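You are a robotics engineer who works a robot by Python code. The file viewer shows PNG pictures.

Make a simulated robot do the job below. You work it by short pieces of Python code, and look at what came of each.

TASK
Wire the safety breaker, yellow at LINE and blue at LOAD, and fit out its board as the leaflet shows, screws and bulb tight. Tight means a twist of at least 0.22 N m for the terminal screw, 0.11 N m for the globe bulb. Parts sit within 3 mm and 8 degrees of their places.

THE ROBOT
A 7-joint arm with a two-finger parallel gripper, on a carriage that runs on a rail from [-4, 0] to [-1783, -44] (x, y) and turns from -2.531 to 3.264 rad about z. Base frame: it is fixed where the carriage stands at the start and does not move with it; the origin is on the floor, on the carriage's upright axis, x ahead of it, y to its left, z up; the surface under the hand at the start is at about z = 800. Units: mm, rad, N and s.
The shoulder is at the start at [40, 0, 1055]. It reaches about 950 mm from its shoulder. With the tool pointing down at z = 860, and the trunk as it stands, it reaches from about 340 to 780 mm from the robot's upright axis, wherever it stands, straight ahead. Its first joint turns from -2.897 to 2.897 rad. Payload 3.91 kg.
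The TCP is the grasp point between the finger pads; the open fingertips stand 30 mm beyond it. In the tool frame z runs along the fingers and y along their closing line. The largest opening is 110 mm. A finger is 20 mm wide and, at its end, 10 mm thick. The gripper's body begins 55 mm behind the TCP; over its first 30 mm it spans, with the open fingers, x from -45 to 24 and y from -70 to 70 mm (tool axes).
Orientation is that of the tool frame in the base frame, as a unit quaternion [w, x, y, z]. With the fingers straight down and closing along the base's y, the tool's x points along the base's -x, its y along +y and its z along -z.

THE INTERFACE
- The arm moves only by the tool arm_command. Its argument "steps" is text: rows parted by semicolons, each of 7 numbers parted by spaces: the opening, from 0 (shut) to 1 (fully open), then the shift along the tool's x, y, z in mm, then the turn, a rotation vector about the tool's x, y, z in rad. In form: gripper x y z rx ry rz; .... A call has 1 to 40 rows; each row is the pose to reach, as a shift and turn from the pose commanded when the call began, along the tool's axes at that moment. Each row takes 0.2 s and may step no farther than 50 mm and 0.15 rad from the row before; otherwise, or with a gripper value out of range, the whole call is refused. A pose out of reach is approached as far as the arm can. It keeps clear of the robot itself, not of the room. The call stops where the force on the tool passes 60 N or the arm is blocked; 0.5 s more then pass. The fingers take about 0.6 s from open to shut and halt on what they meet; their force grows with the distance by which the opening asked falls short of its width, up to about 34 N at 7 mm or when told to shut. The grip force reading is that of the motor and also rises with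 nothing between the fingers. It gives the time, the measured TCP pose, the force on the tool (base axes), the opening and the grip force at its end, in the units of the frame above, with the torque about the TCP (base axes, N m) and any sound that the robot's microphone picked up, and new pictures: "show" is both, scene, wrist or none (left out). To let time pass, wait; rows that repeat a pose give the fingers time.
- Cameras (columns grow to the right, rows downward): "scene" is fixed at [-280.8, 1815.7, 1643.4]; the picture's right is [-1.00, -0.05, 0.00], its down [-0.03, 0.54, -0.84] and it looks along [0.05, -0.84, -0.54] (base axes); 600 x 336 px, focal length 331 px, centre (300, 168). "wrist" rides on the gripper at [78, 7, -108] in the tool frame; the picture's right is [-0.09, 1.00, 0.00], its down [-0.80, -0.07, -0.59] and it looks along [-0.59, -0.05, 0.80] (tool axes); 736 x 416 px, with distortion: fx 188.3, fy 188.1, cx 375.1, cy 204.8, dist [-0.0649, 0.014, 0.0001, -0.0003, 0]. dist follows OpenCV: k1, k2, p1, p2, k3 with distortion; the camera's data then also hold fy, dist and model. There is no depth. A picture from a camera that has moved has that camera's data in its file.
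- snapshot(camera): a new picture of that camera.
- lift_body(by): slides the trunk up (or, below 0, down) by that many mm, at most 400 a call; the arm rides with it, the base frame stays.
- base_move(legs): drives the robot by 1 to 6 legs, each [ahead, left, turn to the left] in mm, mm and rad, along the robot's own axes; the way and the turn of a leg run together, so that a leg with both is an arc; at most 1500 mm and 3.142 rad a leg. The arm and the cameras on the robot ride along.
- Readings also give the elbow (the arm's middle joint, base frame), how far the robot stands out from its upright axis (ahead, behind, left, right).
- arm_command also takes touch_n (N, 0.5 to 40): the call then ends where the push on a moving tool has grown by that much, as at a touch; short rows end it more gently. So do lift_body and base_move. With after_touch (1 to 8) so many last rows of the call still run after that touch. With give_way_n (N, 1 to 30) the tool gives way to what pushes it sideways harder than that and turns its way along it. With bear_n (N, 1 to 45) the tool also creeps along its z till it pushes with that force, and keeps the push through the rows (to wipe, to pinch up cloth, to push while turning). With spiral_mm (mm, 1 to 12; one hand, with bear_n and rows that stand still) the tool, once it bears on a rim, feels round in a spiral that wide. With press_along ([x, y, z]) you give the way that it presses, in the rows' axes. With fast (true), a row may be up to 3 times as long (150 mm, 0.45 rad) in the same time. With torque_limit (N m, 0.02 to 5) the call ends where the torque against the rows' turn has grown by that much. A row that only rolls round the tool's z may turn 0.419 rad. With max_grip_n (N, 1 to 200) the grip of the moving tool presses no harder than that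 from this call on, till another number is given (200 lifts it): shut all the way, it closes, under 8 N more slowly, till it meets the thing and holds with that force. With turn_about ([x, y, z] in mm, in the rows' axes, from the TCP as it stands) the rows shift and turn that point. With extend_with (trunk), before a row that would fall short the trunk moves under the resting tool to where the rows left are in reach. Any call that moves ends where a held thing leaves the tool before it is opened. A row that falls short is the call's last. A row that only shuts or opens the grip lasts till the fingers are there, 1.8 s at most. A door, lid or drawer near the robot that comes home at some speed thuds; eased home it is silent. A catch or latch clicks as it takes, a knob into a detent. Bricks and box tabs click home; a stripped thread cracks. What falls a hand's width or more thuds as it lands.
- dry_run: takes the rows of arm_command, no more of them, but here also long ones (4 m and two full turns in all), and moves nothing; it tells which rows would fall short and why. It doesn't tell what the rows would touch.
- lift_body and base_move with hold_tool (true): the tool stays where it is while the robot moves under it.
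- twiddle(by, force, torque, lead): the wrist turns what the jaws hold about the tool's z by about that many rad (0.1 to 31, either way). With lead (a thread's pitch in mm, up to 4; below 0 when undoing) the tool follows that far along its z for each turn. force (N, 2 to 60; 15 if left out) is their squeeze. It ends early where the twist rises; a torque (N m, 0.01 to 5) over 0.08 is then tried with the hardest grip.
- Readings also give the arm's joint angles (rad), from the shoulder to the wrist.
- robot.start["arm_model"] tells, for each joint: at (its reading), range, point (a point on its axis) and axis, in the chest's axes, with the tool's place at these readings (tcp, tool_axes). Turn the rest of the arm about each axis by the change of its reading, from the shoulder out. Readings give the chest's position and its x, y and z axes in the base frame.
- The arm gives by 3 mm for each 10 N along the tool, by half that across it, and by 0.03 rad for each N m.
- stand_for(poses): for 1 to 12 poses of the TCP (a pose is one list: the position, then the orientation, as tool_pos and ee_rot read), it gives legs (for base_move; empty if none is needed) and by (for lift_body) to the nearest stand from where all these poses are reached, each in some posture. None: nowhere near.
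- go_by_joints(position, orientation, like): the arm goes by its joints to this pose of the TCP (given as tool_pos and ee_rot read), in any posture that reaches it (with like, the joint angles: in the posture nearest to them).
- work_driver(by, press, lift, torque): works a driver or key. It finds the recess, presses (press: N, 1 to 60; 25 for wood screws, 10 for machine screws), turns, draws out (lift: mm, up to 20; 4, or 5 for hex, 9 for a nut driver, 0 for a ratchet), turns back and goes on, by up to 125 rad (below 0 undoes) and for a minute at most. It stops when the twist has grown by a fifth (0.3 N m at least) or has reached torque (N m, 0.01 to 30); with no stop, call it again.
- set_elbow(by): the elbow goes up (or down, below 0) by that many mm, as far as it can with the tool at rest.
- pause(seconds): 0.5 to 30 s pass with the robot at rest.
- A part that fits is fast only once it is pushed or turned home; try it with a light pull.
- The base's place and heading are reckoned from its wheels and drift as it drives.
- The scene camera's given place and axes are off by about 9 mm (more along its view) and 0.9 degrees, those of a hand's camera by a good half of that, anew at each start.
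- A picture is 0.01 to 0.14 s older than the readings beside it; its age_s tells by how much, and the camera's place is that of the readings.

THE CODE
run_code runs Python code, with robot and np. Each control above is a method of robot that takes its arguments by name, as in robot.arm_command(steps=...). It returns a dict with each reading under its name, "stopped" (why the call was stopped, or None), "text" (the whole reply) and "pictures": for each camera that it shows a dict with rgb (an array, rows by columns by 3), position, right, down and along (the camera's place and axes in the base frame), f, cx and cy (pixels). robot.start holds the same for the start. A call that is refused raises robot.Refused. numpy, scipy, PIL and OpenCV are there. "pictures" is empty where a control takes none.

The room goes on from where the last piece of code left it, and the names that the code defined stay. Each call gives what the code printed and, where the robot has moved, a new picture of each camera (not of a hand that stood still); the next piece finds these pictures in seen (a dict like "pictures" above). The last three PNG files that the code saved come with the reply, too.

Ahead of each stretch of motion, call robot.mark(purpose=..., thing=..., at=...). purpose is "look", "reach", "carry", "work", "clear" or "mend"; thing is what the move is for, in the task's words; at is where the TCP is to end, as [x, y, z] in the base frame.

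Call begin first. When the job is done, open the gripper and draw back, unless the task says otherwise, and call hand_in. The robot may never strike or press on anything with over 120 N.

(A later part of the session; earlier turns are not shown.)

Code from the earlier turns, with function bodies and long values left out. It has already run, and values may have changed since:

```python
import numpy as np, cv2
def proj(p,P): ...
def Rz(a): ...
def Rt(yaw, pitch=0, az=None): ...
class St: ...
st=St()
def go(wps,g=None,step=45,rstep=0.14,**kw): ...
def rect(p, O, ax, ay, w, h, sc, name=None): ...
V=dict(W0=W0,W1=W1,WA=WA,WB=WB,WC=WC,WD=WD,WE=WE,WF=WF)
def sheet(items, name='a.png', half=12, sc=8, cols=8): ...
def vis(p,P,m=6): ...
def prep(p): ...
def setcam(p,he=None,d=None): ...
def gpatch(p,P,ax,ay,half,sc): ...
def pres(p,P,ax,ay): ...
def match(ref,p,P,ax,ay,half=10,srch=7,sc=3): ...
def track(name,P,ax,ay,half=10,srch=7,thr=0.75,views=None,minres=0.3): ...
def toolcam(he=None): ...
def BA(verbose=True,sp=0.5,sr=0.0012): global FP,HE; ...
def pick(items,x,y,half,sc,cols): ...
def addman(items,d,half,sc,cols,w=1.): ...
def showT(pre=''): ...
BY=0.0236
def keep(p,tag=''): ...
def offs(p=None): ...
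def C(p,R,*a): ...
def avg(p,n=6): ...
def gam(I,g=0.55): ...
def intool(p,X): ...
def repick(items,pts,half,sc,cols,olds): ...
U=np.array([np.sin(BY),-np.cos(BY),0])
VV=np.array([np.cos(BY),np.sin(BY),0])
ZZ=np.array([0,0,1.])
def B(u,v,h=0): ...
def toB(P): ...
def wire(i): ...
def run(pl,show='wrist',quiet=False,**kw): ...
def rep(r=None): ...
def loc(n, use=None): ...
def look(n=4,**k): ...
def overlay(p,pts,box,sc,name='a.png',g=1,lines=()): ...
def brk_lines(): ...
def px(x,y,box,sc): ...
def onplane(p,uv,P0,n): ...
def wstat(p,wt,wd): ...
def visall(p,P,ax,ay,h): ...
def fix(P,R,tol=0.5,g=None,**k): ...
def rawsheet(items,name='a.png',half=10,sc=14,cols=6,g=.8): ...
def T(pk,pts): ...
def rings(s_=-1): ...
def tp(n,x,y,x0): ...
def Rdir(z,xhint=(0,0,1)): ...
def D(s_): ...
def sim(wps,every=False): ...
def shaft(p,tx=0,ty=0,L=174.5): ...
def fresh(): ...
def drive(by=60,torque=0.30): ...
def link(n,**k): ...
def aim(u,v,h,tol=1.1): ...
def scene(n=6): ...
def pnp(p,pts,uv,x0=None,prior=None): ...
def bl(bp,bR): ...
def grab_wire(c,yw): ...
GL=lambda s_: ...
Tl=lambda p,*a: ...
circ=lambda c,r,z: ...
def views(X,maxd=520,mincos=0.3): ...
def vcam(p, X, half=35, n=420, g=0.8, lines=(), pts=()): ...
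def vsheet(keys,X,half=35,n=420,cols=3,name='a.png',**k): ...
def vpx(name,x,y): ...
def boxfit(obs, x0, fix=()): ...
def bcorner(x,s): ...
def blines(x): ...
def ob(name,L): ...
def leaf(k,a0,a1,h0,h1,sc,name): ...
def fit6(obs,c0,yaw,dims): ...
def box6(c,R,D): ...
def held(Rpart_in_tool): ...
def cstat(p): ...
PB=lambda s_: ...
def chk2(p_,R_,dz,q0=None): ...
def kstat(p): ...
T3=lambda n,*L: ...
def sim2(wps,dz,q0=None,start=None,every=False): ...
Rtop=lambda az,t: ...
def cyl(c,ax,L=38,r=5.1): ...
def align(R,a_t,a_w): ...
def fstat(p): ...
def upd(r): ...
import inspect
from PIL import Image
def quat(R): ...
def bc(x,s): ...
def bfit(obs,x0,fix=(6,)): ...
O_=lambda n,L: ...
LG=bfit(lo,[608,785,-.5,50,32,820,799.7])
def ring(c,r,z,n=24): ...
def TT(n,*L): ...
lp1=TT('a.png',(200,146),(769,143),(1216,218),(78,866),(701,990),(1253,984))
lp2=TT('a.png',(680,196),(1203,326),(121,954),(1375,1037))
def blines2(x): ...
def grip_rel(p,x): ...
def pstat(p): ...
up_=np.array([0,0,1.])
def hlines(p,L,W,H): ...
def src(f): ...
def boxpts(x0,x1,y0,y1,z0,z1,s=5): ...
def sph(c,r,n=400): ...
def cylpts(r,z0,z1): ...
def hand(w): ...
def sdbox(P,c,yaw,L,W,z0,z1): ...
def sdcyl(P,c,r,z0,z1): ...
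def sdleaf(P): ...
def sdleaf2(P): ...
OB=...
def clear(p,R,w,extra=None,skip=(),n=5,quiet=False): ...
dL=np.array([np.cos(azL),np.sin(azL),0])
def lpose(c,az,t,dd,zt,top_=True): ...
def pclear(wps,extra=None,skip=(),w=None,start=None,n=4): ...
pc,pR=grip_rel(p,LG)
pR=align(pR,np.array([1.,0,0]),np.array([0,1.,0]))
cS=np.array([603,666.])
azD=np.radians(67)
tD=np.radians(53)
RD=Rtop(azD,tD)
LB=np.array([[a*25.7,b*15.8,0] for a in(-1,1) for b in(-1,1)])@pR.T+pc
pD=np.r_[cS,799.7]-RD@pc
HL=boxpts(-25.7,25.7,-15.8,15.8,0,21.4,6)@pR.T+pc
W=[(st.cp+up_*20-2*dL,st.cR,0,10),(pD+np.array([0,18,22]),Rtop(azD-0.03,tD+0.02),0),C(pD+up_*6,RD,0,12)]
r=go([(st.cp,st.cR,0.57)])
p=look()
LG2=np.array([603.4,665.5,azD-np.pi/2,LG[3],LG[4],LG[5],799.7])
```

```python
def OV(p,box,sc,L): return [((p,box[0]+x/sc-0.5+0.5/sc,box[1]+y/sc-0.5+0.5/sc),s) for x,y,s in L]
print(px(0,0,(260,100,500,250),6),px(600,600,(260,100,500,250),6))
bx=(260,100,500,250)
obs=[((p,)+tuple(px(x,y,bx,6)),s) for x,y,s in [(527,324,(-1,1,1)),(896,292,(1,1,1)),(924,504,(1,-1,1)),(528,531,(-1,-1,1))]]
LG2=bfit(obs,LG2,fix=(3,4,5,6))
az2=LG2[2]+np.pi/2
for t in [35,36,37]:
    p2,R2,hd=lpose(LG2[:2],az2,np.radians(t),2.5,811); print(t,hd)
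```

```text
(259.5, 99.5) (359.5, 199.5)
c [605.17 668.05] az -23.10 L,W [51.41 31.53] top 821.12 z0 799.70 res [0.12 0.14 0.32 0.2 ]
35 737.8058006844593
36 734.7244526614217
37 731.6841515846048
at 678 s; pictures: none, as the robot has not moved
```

```python
p2,R2,hd=lpose(LG2[:2],az2,np.radians(35.5),2.5,811.3)
robot.mark(purpose='reach',thing='pilot light',at=[float(x) for x in p2])
W=[C(p2,R2,0.57,6)]
pclear(W)
r=go(W,touch_n=5,rstep=0.08)
p=look()
overlay(p,[],(260,100,500,250),6,'a.png',lines=blines2(LG2))
print('tip',p['ep']+30*p['eR'][:,2]-np.array([LG2[0],LG2[1],0]),intool(p,np.r_[LG2[:2],811.3]))
```

```text
[599. 652. 834.] wrist 733.2 [(4.4, 'fing', 'table'), (10.4, 'body', 'socket'), (15.6, 'block', 'holder'), (22.8, 'fing', 'board')]
t 679.0 p [598.7, 653.7, 835.2] z [0.222, 0.535, -0.815] y [0.921, -0.39, -0.005] F [-0.3, -0.3, -0.6] T [-0.01, -0.03, 0.02] w 62.4 gf 0.0 q [0.024, 1.342, -0.405, 0.492, 0.794, 0.829, 2.456]
loc V170 11 d [ 0.131  0.057  0.082  0.032 -0.012 -0.049] med 0.22 ep [598.988 653.574 835.51 ]
est [598.988 653.574 835.51 ] offset [-0.467 -1.809 -1.148] [ 5.025 -5.589 -6.457]
tip [  0.48    1.559 811.043] [-1.174  0.164 28.851]
at 679 s; pictures: scene, wrist, a.png
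```

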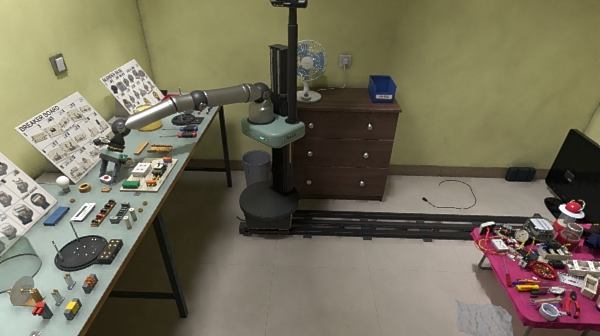

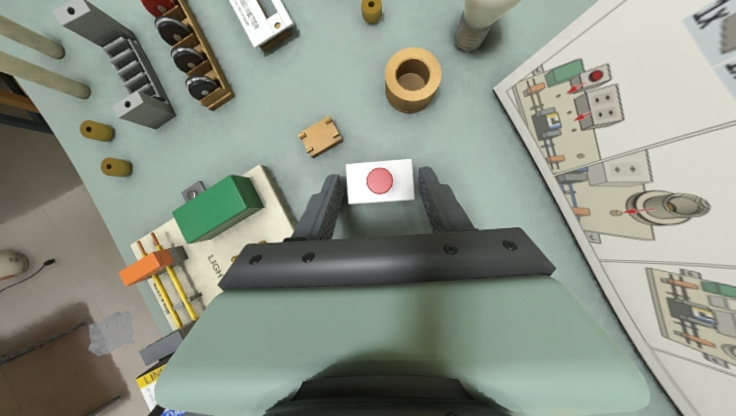

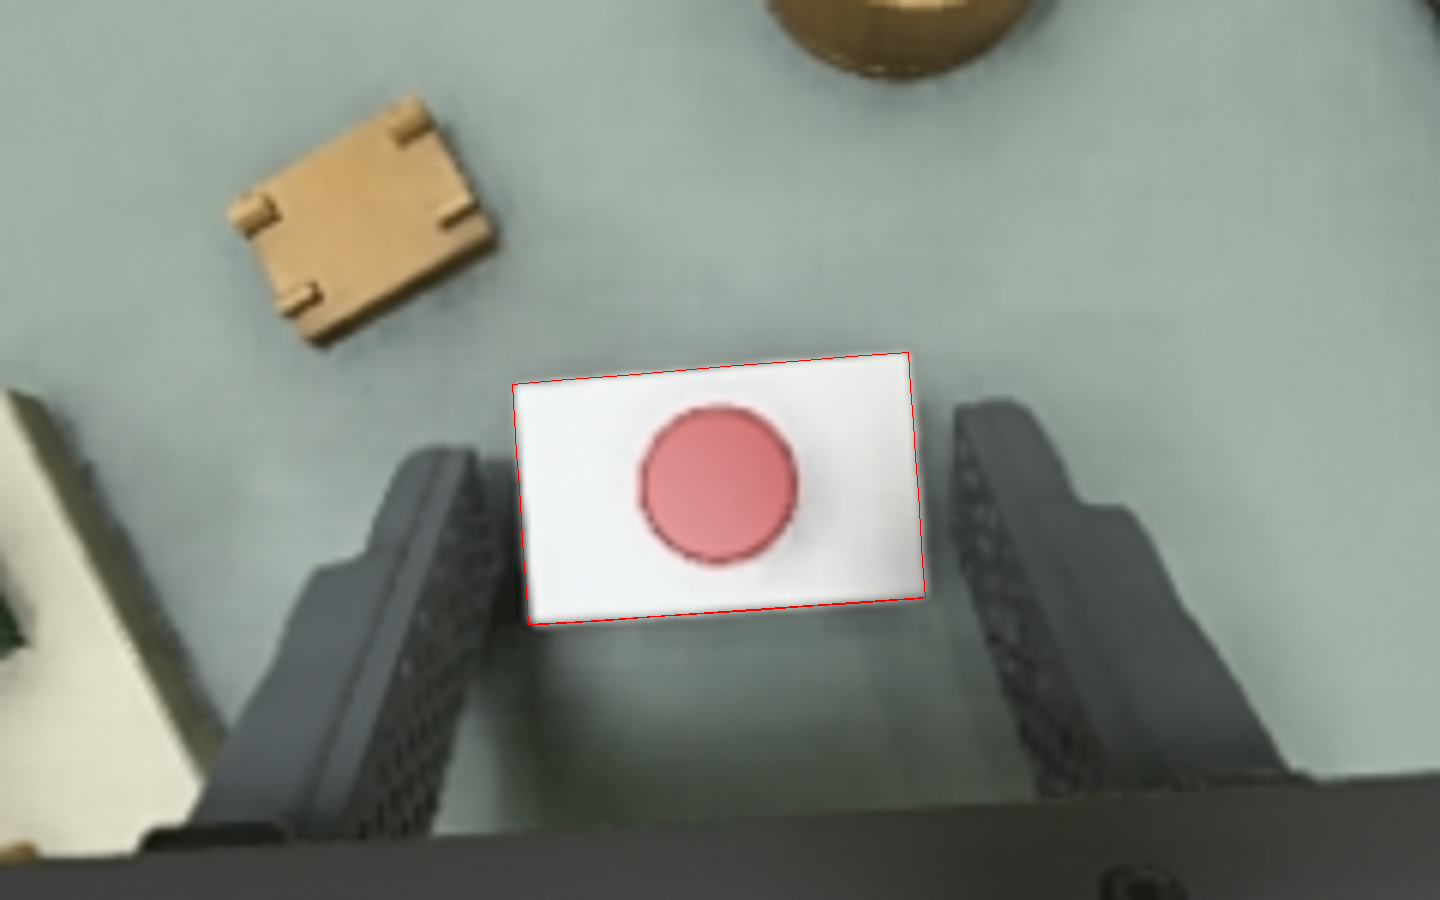

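```python
r=go([(st.cp,st.cR,0)],max_grip_n=200)
p=look()
overlay(p,[],(310,130,450,230),10,'a.png',lines=blines2(LG2))
pc,pR=grip_rel(p,LG2); pc[1]=0; pR=align(pR,np.array([1.,0,0]),np.array([0,1.,0]))
HL=boxpts(-25.7,25.7,-15.8,15.8,0,21.4,6)@pR.T+pc
RLb=Rz(BY)@pR.T; pLb=B(-66.2,80.0,0)-RLb@pc; print(pLb,RLb[:,2])
W=[(st.cp+np.array([-5,0,25]),st.cR,0,12),(np.array([545,652,885.]),Rtop(1.4,np.radians(35.5)),0),(pLb+np.array([10,0,36]),RLb,0),C(pLb+up_*12,RLb,0,10)]
pclear(W+[(pLb,RLb,0)],extra=HL,w=52,skip=[('held','table'),('held','board'),('fing','table'),('fing','board')]); sim(W)
```

```text
t 680.0 p [598.9, 653.8, 835.5] z [0.223, 0.536, -0.814] y [0.921, -0.389, -0.004] F [0.5, 0.3, -0.2] T [0.03, 0.01, 0.01] w 51.1 gf 33.6 q [0.023, 1.339, -0.405, 0.497, 0.794, 0.826, 2.452]
    {'mean force': [-0.03, 0.22, 0.15]} 
loc V171 11 d [0.273 0.205 0.028 0.009 0.019 0.189] med 0.2 ep [599.177 653.584 835.7  ]
est [599.177 653.584 835.7  ] offset [-0.655 -1.82  -1.338] [ 4.118 -3.422 -6.602]
in tool [-8.13 -0.01 38.41] long [-0.001  1.    -0.004]
[475.635 651.92  847.65 ] [-0.014  0.58  -0.815]
[594. 652. 859.] wrist 732.1 [(26.5, 'held', 'fstand'), (30.9, 'fing', 'fstand'), (35.0, 'body', 'socket'), (45.6, 'fing', 'socket')]
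[545. 652. 885.] wrist 726.0 [(25.5, 'held', 'socket'), (26.4, 'held', 'green'), (32.3, 'held', 'fstand'), (32.6, 'fing', 'socket')]
[486. 652. 884.] wrist 706.0 [(15.1, 'held', 'socket'), (18.2, 'held', 'green'), (26.3, 'fing', 'socket'), (34.6, 'fing', 'green')]
[475. 650. 858.] wrist 681.3 [(10.2, 'fing', 'socket'), (11.3, 'held', 'socket'), (12.4, 'held', 'green'), (19.9, 'fing', 'green')]
[476. 652. 848.] wrist 676.6 [(5.8, 'fing', 'socket'), (11.3, 'held', 'green'), (12.2, 'held', 'socket'), (14.1, 'body', 'lever')]
[593.521 651.765 859.362] [ 0.002  1.261 -0.401  0.6    0.798  0.805  2.43 ] 0.0
[545. 652. 885.] [-0.009  1.117 -0.289  0.804  0.816  0.835  2.136] 0.0
[485.635 651.92  883.65 ] [-0.027  1.009 -0.195  1.01   0.829  0.815  1.906] 0.0
[474.98  650.1   858.312] [-0.03   1.008 -0.167  1.086  0.858  0.739  1.853] 0.0
worst 0.0 rows 10
at 680 s; pictures: scene, wrist, a.png
```

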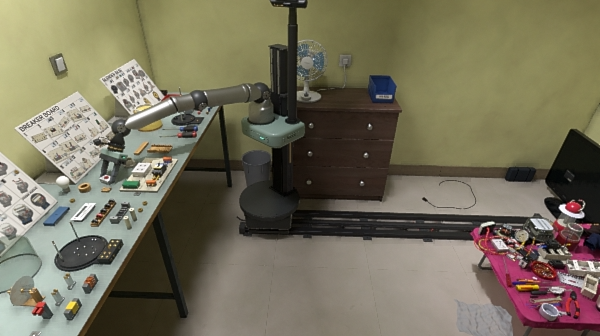

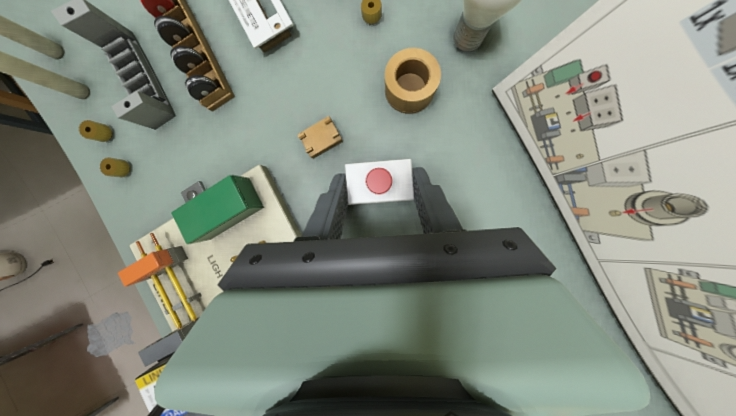

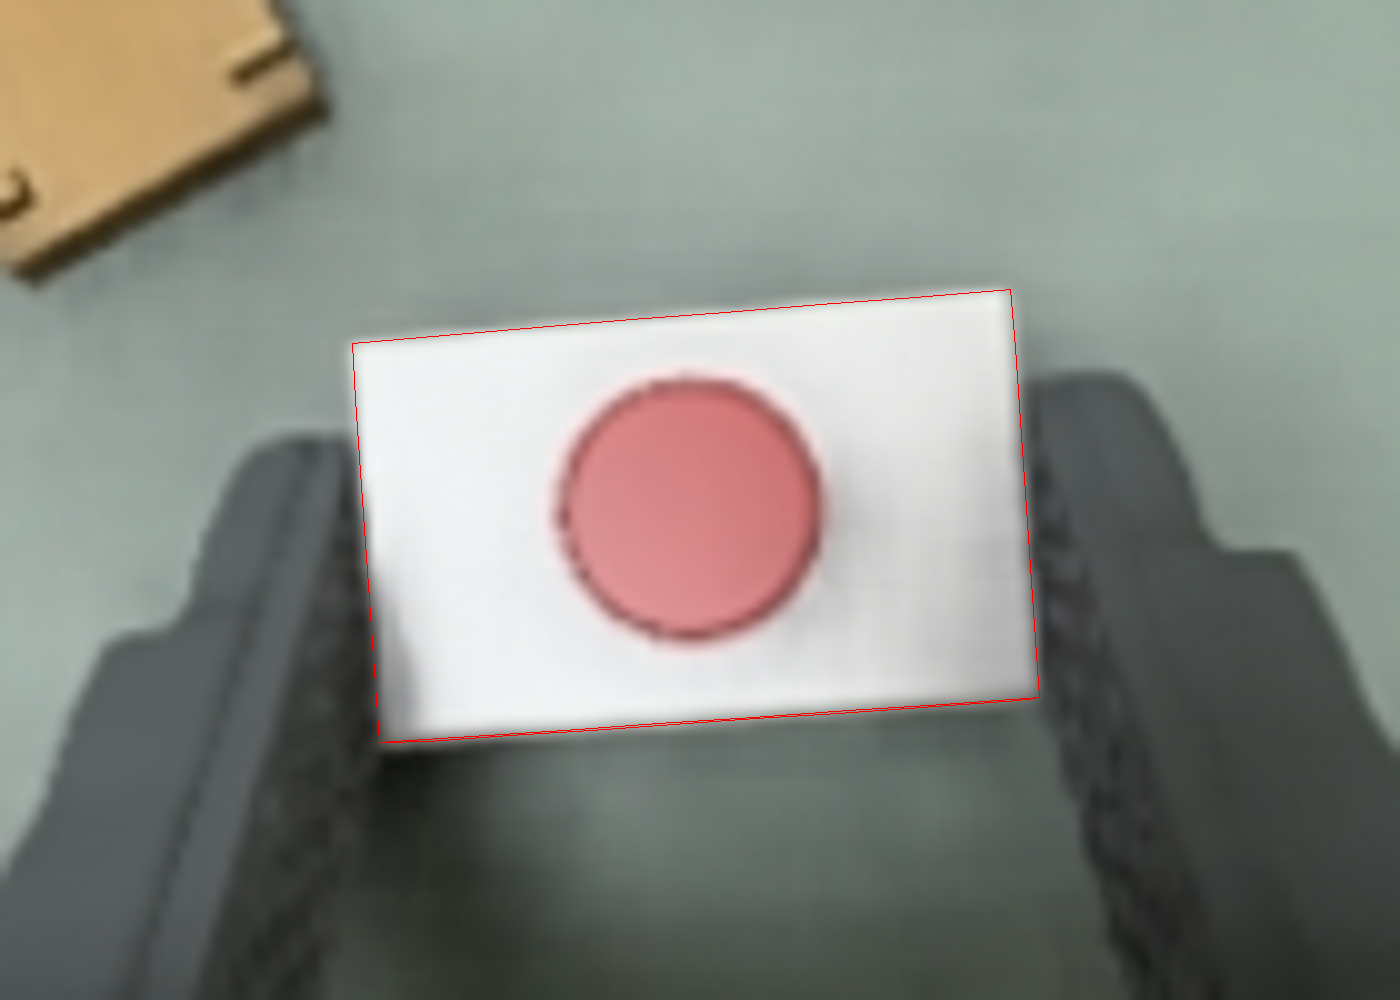

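```python
robot.mark(purpose='carry',thing='pilot light',at=[float(x) for x in pLb])
r=go(W)
p=look(); pstat(p)
gl=[[B(-108+a*14.7,80+b*31,21.2) for a,b in [(-1,-1),(1,-1),(1,1),(-1,1),(-1,-1)]],[B(a*37.2-0.3,79.8+b*27.2,27.8) for a,b in [(-1,-1),(1,-1),(1,1),(-1,1),(-1,-1)]]]
overlay(p,[lp1,lp2],(260,80,500,250),6,'a.png',lines=hlines(p,LG[3],LG[4],21.4)[:1]+gl)
```

```text
t 682.5 p [476.2, 652.0, 858.3] z [-0.012, 0.579, -0.815] y [1.0, 0.022, 0.001] F [0.3, -0.2, -0.6] T [0.02, 0.02, 0.05] w 51.1 gf 33.7 q [-0.033, 1.019, -0.173, 1.059, 0.848, 0.757, 1.868]
loc V172 5 d [ 0.059 -0.33  -0.402 -0.048  0.687 -0.726] med 0.14 ep [476.42  651.865 858.606]
est [476.42  651.865 858.606] offset [-1.44  -1.765 -0.294] [ 4.688 -2.933 -4.651]
bottom centre [-66.11  80.83  10.95] long [0.002 1.    0.001] up [-0.001 -0.001  1.   ]
at 682 s; pictures: scene, wrist, a.png
```

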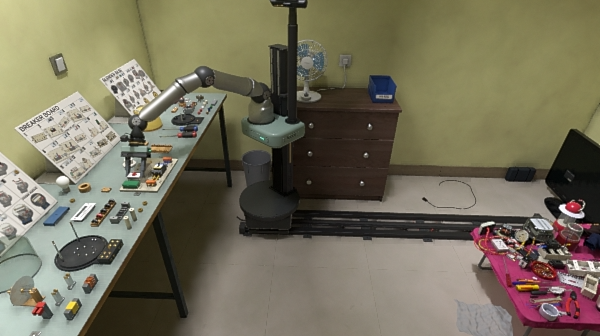

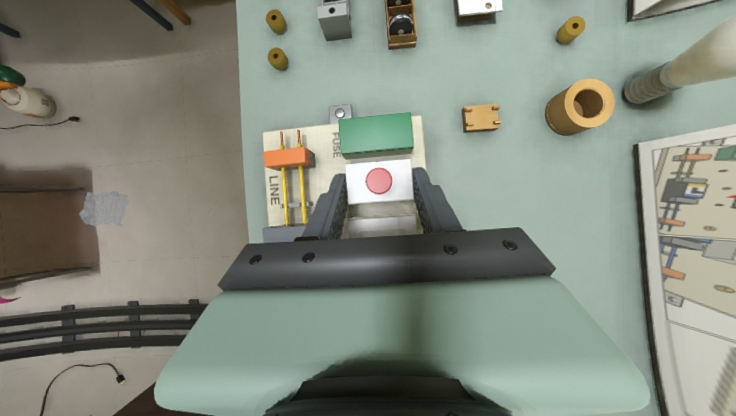

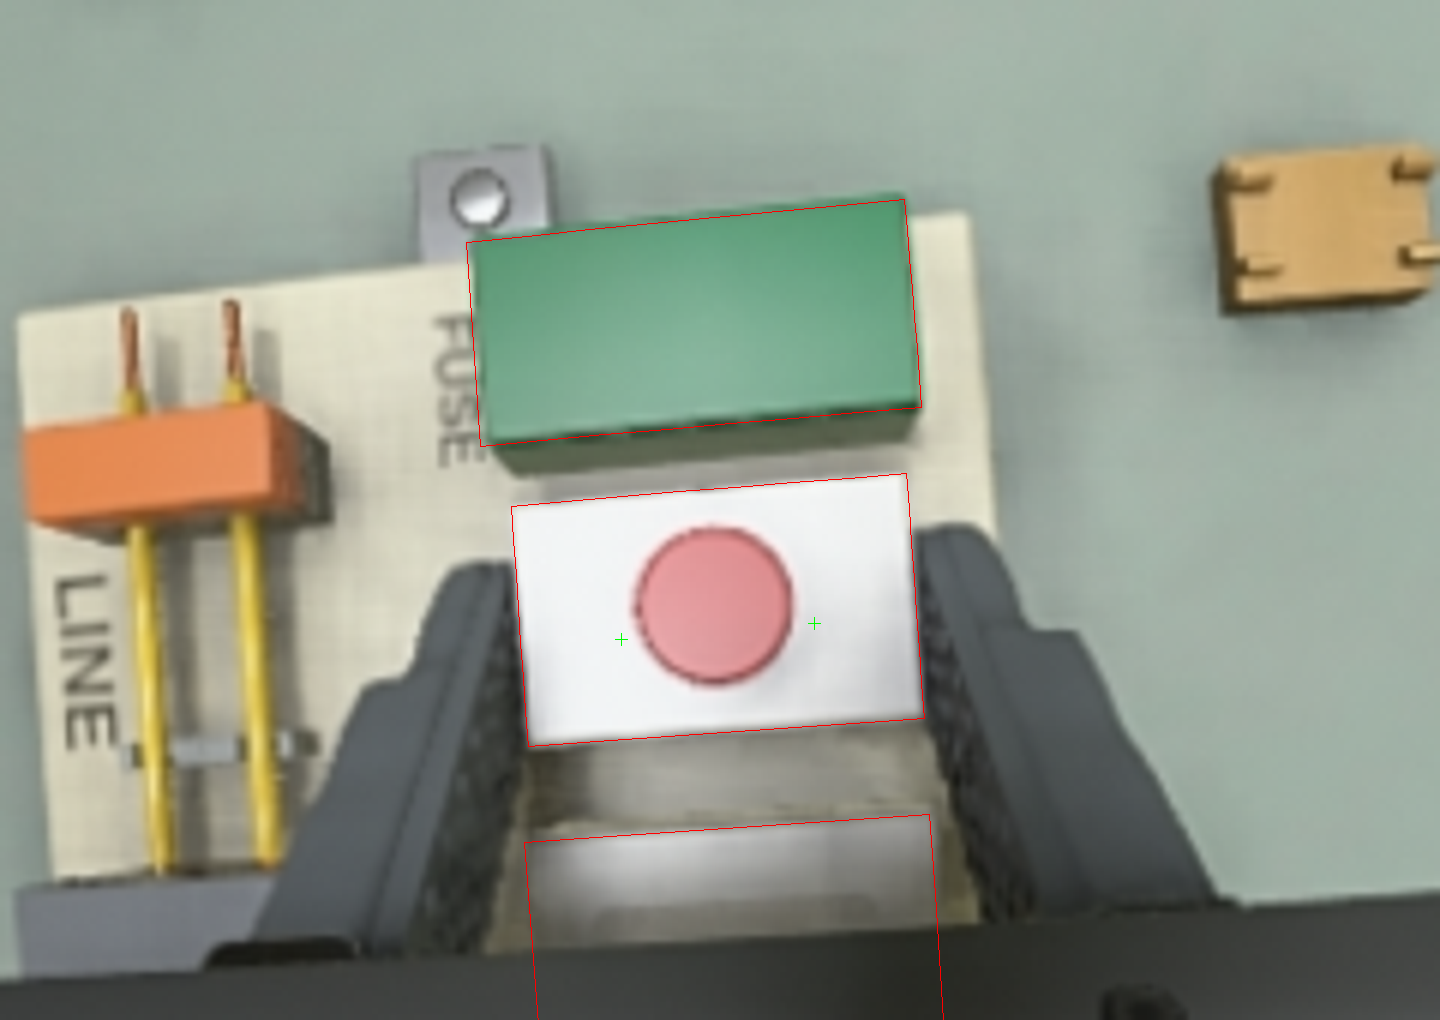

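```python
c0=st.cp-0.65*VV-0.1*U
r=go([(c0+up_*-3.5,st.cR,0,4),(c0+up_*-13.5,st.cR,0,1.3)],touch_n=8)
print(r['stopped'])
p=look(); pstat(p)
```

```text
HEARD snap at 684.4
t 684.4 p [474.9, 652.0, 848.0] z [-0.012, 0.581, -0.813] y [1.0, 0.022, 0.001] F [1.4, 0.6, 2.0] T [0.03, 0.02, -0.01] w 51.1 gf 33.7 q [-0.028, 1.033, -0.162, 1.063, 0.857, 0.74, 1.852]
    {'heard': 'snap'} 
None
loc V173 1 d [ 0.481  0.01   0.117  0.054 -0.121 -0.195] med 0.12 ep [475.635 651.952 848.472]
est [475.635 651.952 848.472] offset [-1.307 -1.767 -3.66 ] [ 2.427 -1.481 -4.414]
bottom centre [-66.29  80.11   0.85] long [0.002 1.    0.002] up [ 0.002 -0.002  1.   ]
at 684 s; pictures: scene, wrist
```

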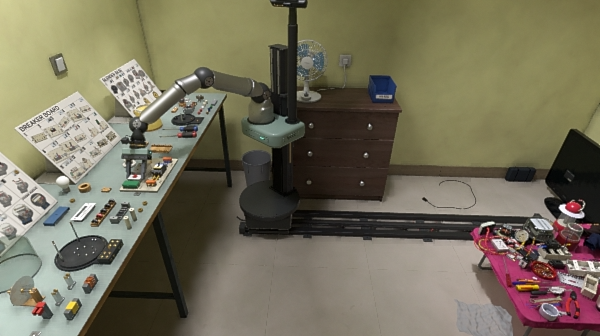

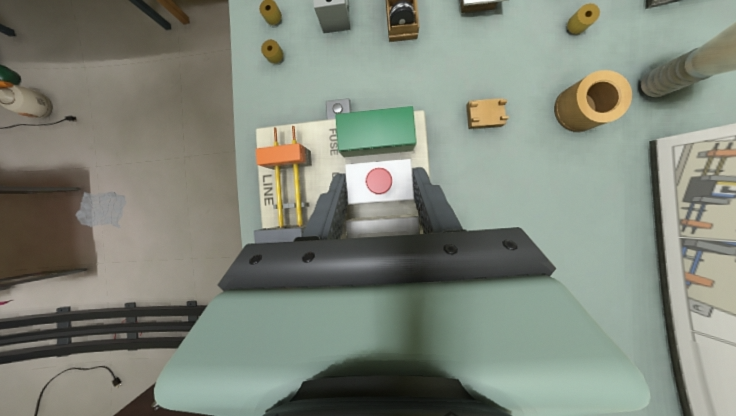

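```python
a=np.array([729,698,799.7]); e=np.array([16,-418,0.]); e/=np.linalg.norm(e); nh=np.array([-e[1],e[0],0]); upv=nh*np.sin(np.radians(32))+ZZ*np.cos(np.radians(32))
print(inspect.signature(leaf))
def lrect(k,a0,a1,h0,h1,sc):
    p=V[k]; A,H=np.meshgrid(np.arange(a0,a1,1/sc),np.arange(h1,h0,-1/sc))
    P=a+A[...,None]*e+H[...,None]*upv
    uv=np.array(proj(p,P.reshape(-1,3))); uv=uv.reshape(A.shape+(-1,)) if uv.shape[0]!=2 else uv.T.reshape(A.shape+(2,))
    import cv2
    return Image.fromarray(cv2.remap(p['rgb'],uv[...,0].astype('f4'),uv[...,1].astype('f4'),cv2.INTER_CUBIC))
im=Image.new('RGB',(1600,1100))
im.paste(lrect('V168',0,200,0,130,8),(0,0)); im.save('a.png')
lrect('V158',80,400,0,130,5).save('b.png')
vsheet(['V113','V105','V156','V157','V72','V148'],np.array([578,526.5,818.]),half=42,n=480,cols=3,name='c.png',lines=[circ([578,526.5],18,833.3),circ([578,526.5],13.6,833.3),circ([578,526.5],28,809.2)])
```

```text
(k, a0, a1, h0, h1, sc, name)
at 684 s; pictures: a.png, b.png, c.png
```

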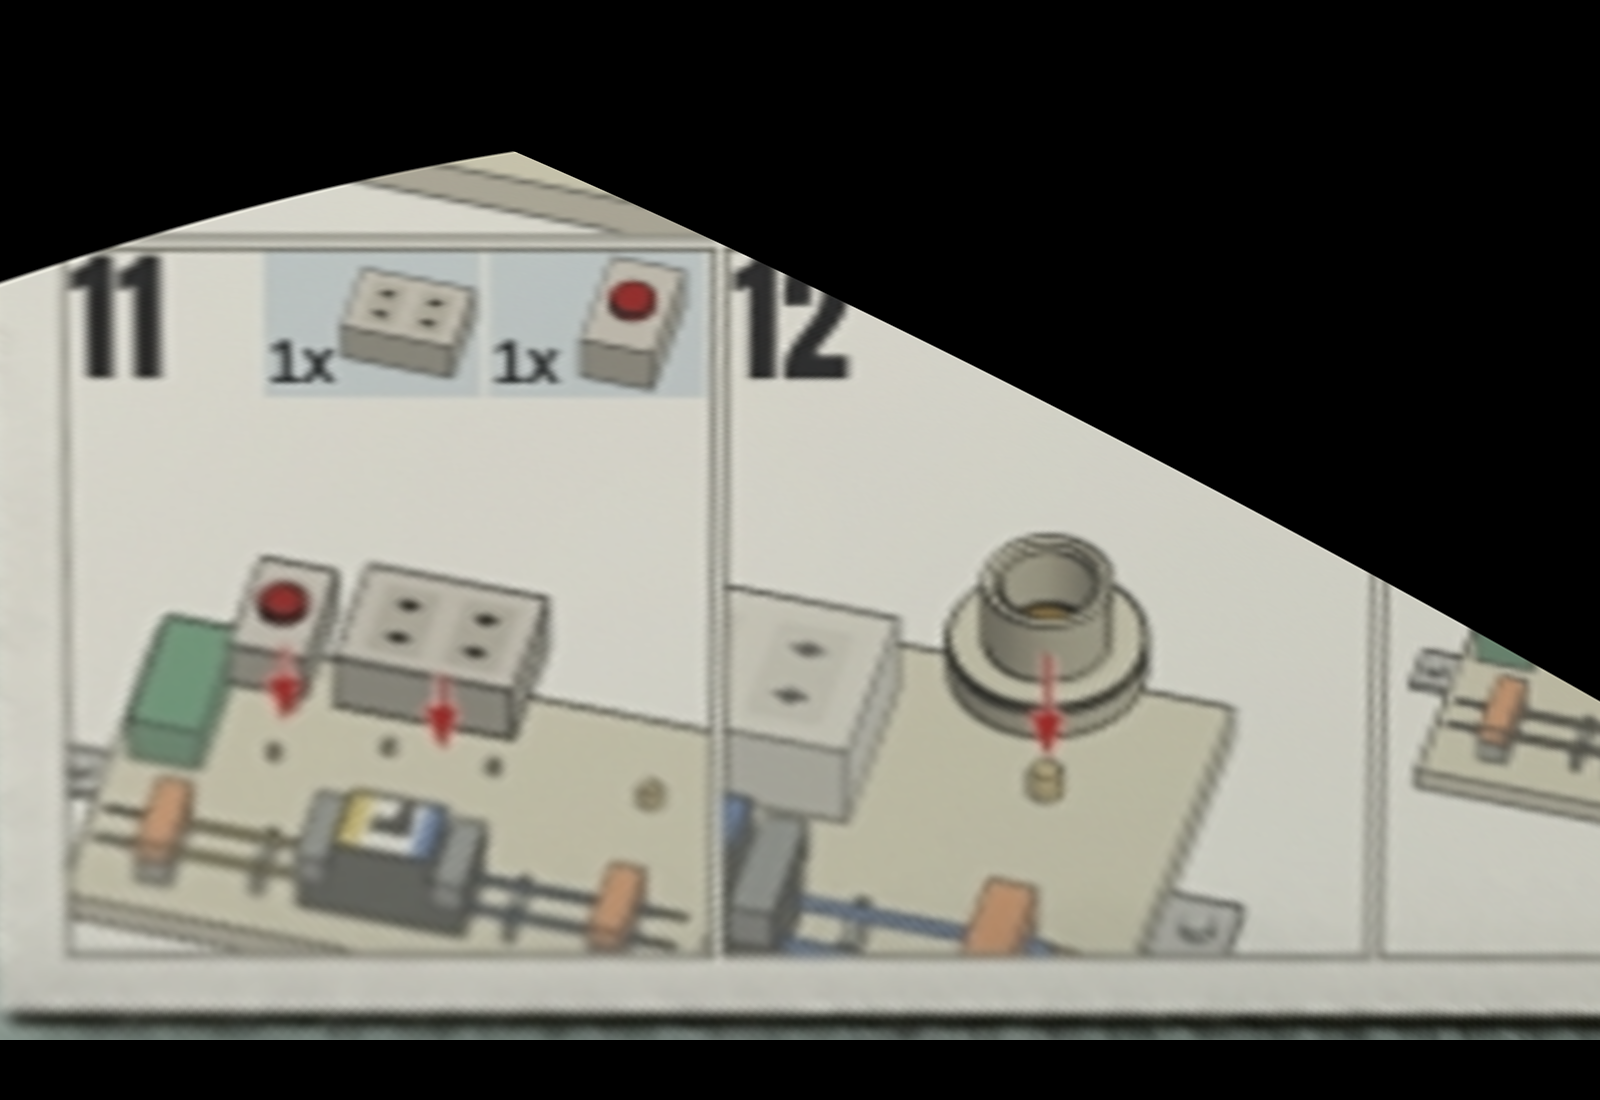

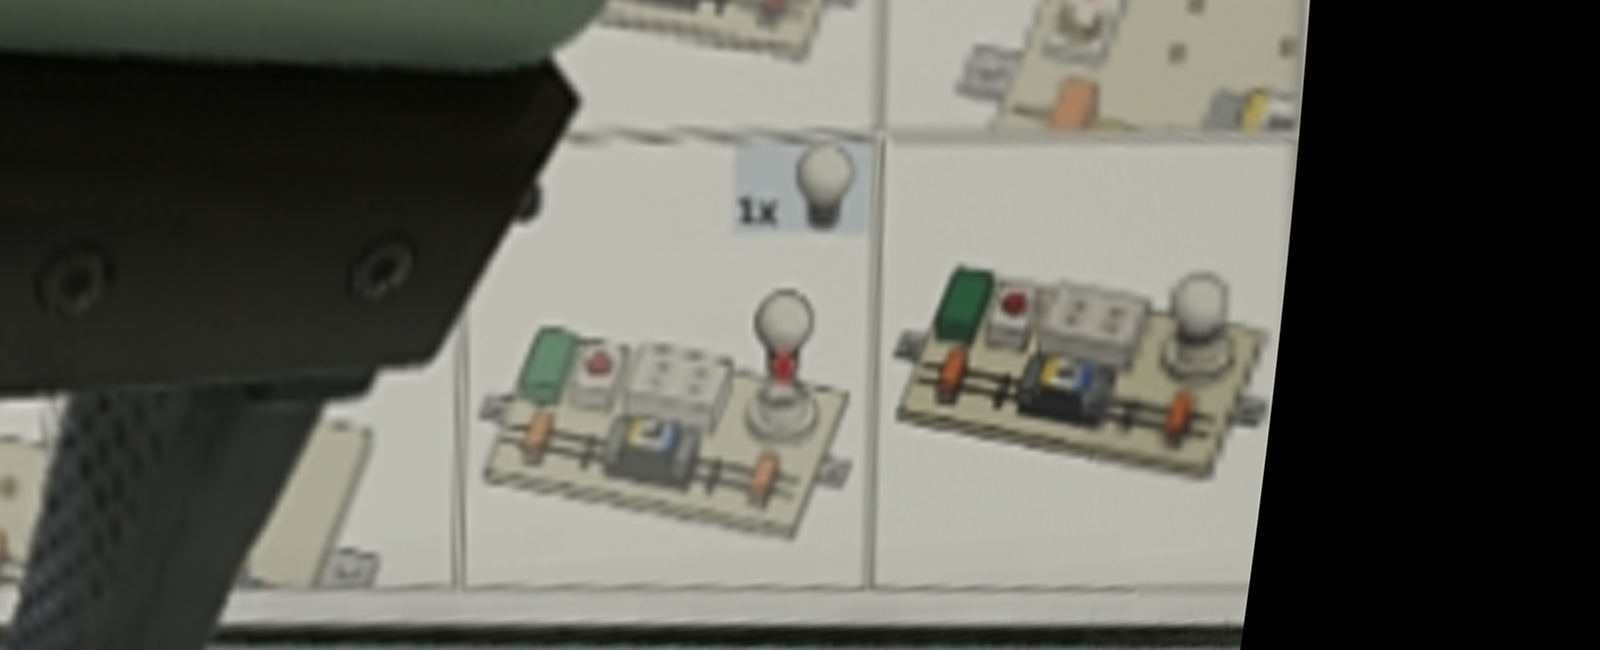

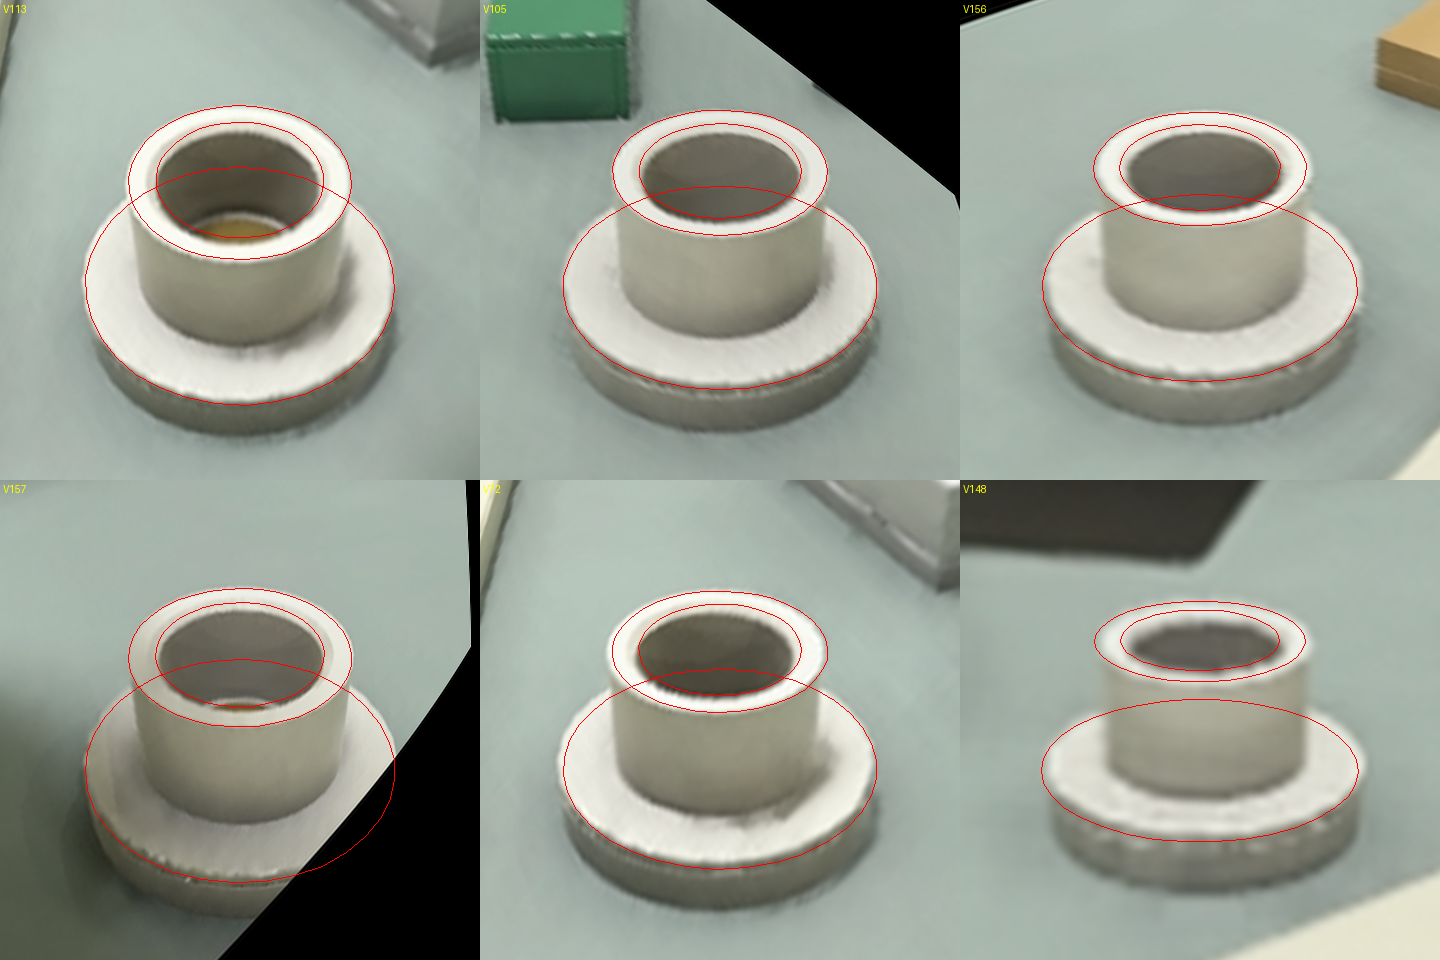

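```python
Xs=B(88,80,4)
print(views(Xs,200))
c=B(88,80,0)
vsheet(['V153','V160','V116','V105','V113','V2'],Xs,half=12,n=480,cols=3,name='a.png',lines=[circ(c,4.5,811.65),circ(c,4.5,819.65)])
```

```text
[('WH', 181, 127, 174, 61), ('WI', 170, 116, 172, 60), ('V20', 199, 116, 155, 59), ('V52', 177, 122, 173, 61), ('V53', 171, 117, 173, 60), ('V60', 175, 156, -122, 38), ('V61', 167, 150, -122, 34), ('V62', 159, 139, -125, 36), ('V63', 159, 139, -125, 36), ('V64', 189, 159, -126, 47), ('V68', 183, 158, -126, 36), ('V69', 176, 151, -127, 33), ('V70', 167, 139, -131, 35), ('V71', 197, 160, -131, 45), ('V75', 184, 147, -152, 62), ('V76', 175, 142, -150, 61), ('V77', 176, 142, -151, 60), ('V78', 170, 137, -151, 59), ('V86', 198, 164, -162, 47), ('V87', 198, 164, -162, 47), ('V88', 198, 164, -162, 47), ('V89', 199, 164, -163, 47), ('V105', 169, 116, 173, 61), ('V106', 169, 116, 173, 60), ('V110', 188, 150, -166, 63), ('V111', 177, 140, -166, 61), ('V160', 191, 168, 148, 28), ('V161', 189, 167, 148, 26), ('V162', 189, 167, 148, 26), ('V163', 187, 165, 148, 25), ('V164', 187, 165, 148, 24)]
at 684 s; pictures: a.png
```

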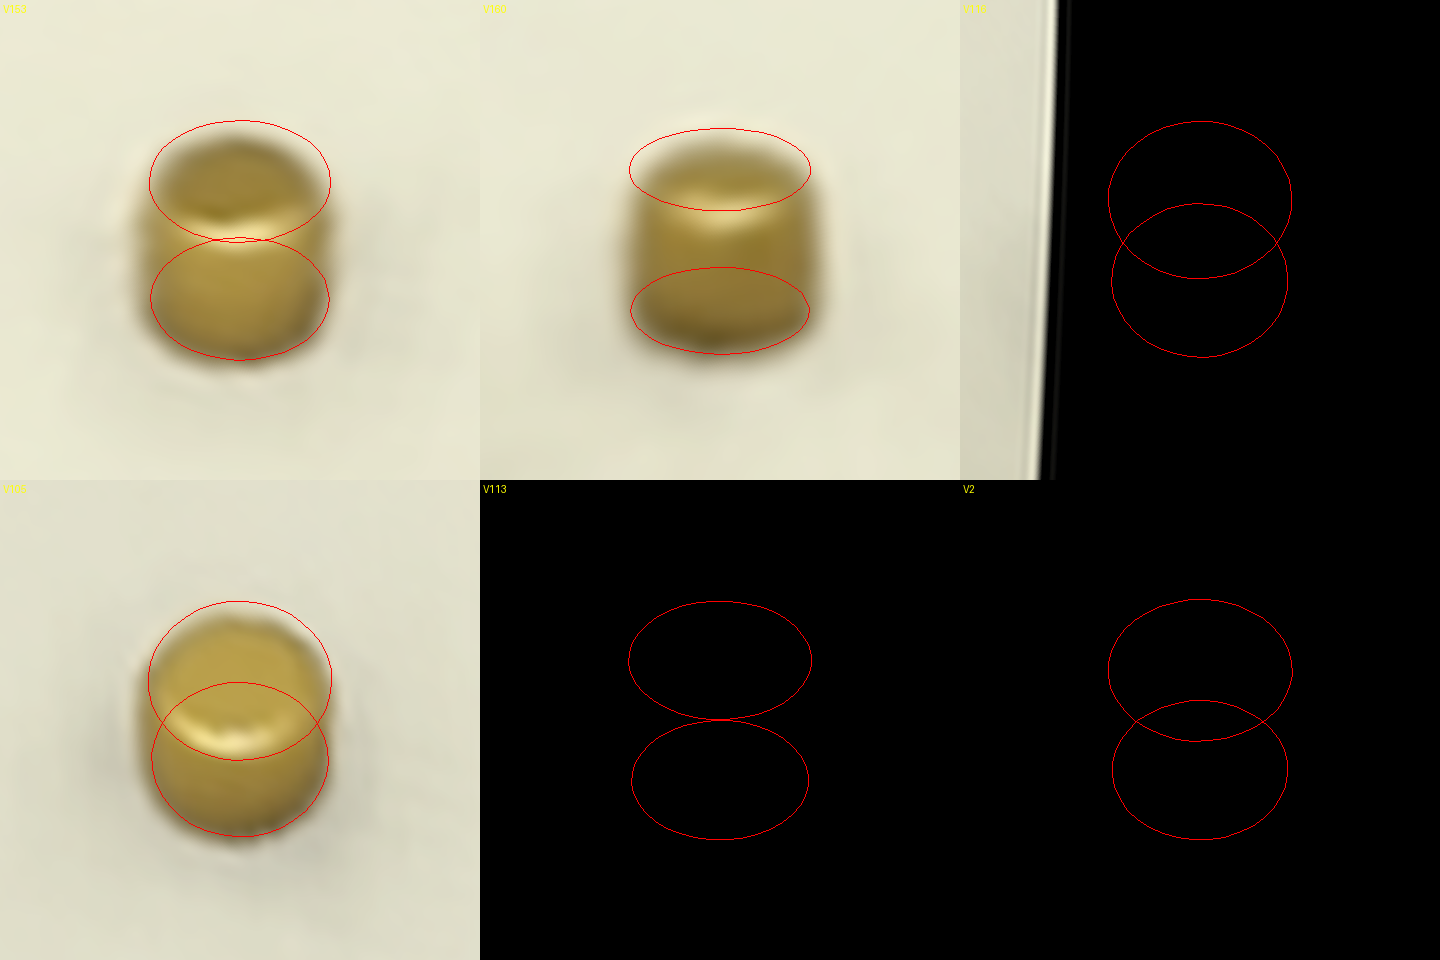

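```python
OB['light']=lambda P:sdbox(P,B(-66.2,80),BY,51.5,31.6,811,837)
HC=np.array([577.6,526.3]); STUD=B(87.8,80.1,0)
yH=0.35; tH=np.radians(7)
RH=Rt(yH,tH,az=yH); pH=np.r_[HC,814.0]+1.2*np.array([np.cos(yH),np.sin(yH),0])-30*RH[:,2]
p0=st.cp+np.array([0.3,0,2.5]); R0_=st.cR
W1=[(p0,R0_,0),(p0,R0_,0.56),(p0+np.array([0,0,30]),R0_,0.56,15)]
W2=[(np.array([520,600,905.]),Rt(-0.8,0.40,az=1.2),0.52),(pH+np.array([-12,8,52]),Rt(yH-0.25,tH+0.03,az=yH+0.1),0.48),(pH+up_*26,RH,0.48,15)]
pclear(W1[1:]+W2+[(pH,RH,0.48)],skip=[('fing','table'),('fing','board')]); sim(W1+W2+[(pH,RH,0.48)])
robot.mark(purpose='clear',thing='pilot light',at=[float(x) for x in W1[-1][0]])
r=go(W1,show='wrist'); Image.fromarray(st.r['pictures']['wrist']['rgb']).resize((1472,832),Image.LANCZOS).save('w.png')
robot.mark(purpose='reach',thing='lamp holder',at=[float(x) for x in pH])
r=go(W2)
p=look()
overlay(p,[],(260,60,500,250),6,'a.png',lines=[circ(HC,18,833.3),circ(HC,28,809.5)])
print(intool(p,np.r_[HC,823]))
```

```text
[475. 650. 847.] wrist 673.2 [(3.9, 'fing', 'light'), (4.2, 'fing', 'socket'), (11.7, 'body', 'lever'), (11.9, 'fing', 'breaker')]
[475. 650. 877.] wrist 674.7 [(4.1, 'fing', 'light'), (10.0, 'fing', 'socket'), (15.4, 'fing', 'breaker'), (19.5, 'fing', 'green')]
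[520. 600. 905.] wrist 687.1 [(9.4, 'fing', 'socket'), (11.2, 'fing', 'light'), (25.2, 'fing', 'breaker'), (37.7, 'fing', 'green')]
[563. 533. 896.] wrist 714.1 [(24.0, 'fing', 'socket'), (30.3, 'fing', 'holder'), (65.5, 'fing', 'light'), (81.3, 'fing', 'breaker')]
[575. 525. 870.] wrist 720.7 [(10.5, 'fing', 'holder'), (50.5, 'fing', 'socket'), (83.8, 'body', 'socket'), (89.2, 'body', 'holder')]
[575. 525. 844.] wrist 719.8 [(3.3, 'fing', 'holder'), (46.3, 'fing', 'socket'), (58.7, 'body', 'socket'), (63.4, 'body', 'holder')]
[474.628 650.185 847.312] [-0.026  1.022 -0.157  1.088  0.863  0.723  1.839] 0.0
[474.628 650.185 847.312] [-0.026  1.022 -0.157  1.088  0.863  0.723  1.839] 0.0
[474.628 650.185 877.312] [-0.037  0.984 -0.179  1.079  0.843  0.765  1.88 ] 0.0
[520. 600. 905.] [-0.055  0.957 -0.276  1.001  0.489  0.872  1.368] 0.0
[563.293 533.458 895.776] [ 0.033  1.058 -0.249  0.781  0.186  1.173  0.588] 0.0
[575.293 525.458 869.776] [ 0.075  1.124 -0.205  0.714  0.149  1.201  0.339] 0.0
[575.293 525.458 843.776] [ 0.074  1.149 -0.203  0.737  0.151  1.153  0.338] 0.0
worst 0.0 rows 21
t 685.9 p [474.7, 651.5, 877.9] z [-0.012, 0.581, -0.813] y [1.0, 0.022, 0.001] F [0.5, -0.8, -0.2] T [0.03, -0.01, 0.0] w 61.8 gf 0.1 q [-0.038, 0.991, -0.183, 1.058, 0.836, 0.78, 1.892]
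t 689.6 p [575.9, 527.2, 870.3] z [0.111, 0.038, -0.993] y [-0.353, 0.936, -0.003] F [0.0, -0.1, -0.3] T [-0.01, 0.0, 0.02] w 53.0 gf 0.1 q [0.08, 1.145, -0.195, 0.663, 0.138, 1.234, 0.339]
loc V174 8 d [ 0.119  0.259  0.106 -0.46   2.081 -0.895] med 0.32 ep [576.193 527.345 871.566]
est [576.193 527.345 871.566] offset [-0.9   -1.887 -1.79 ] [ 4.222 -5.505 -8.471]
[ 4.655 -1.372 48.355]
at 690 s; pictures: scene, wrist, w.png, a.png
```

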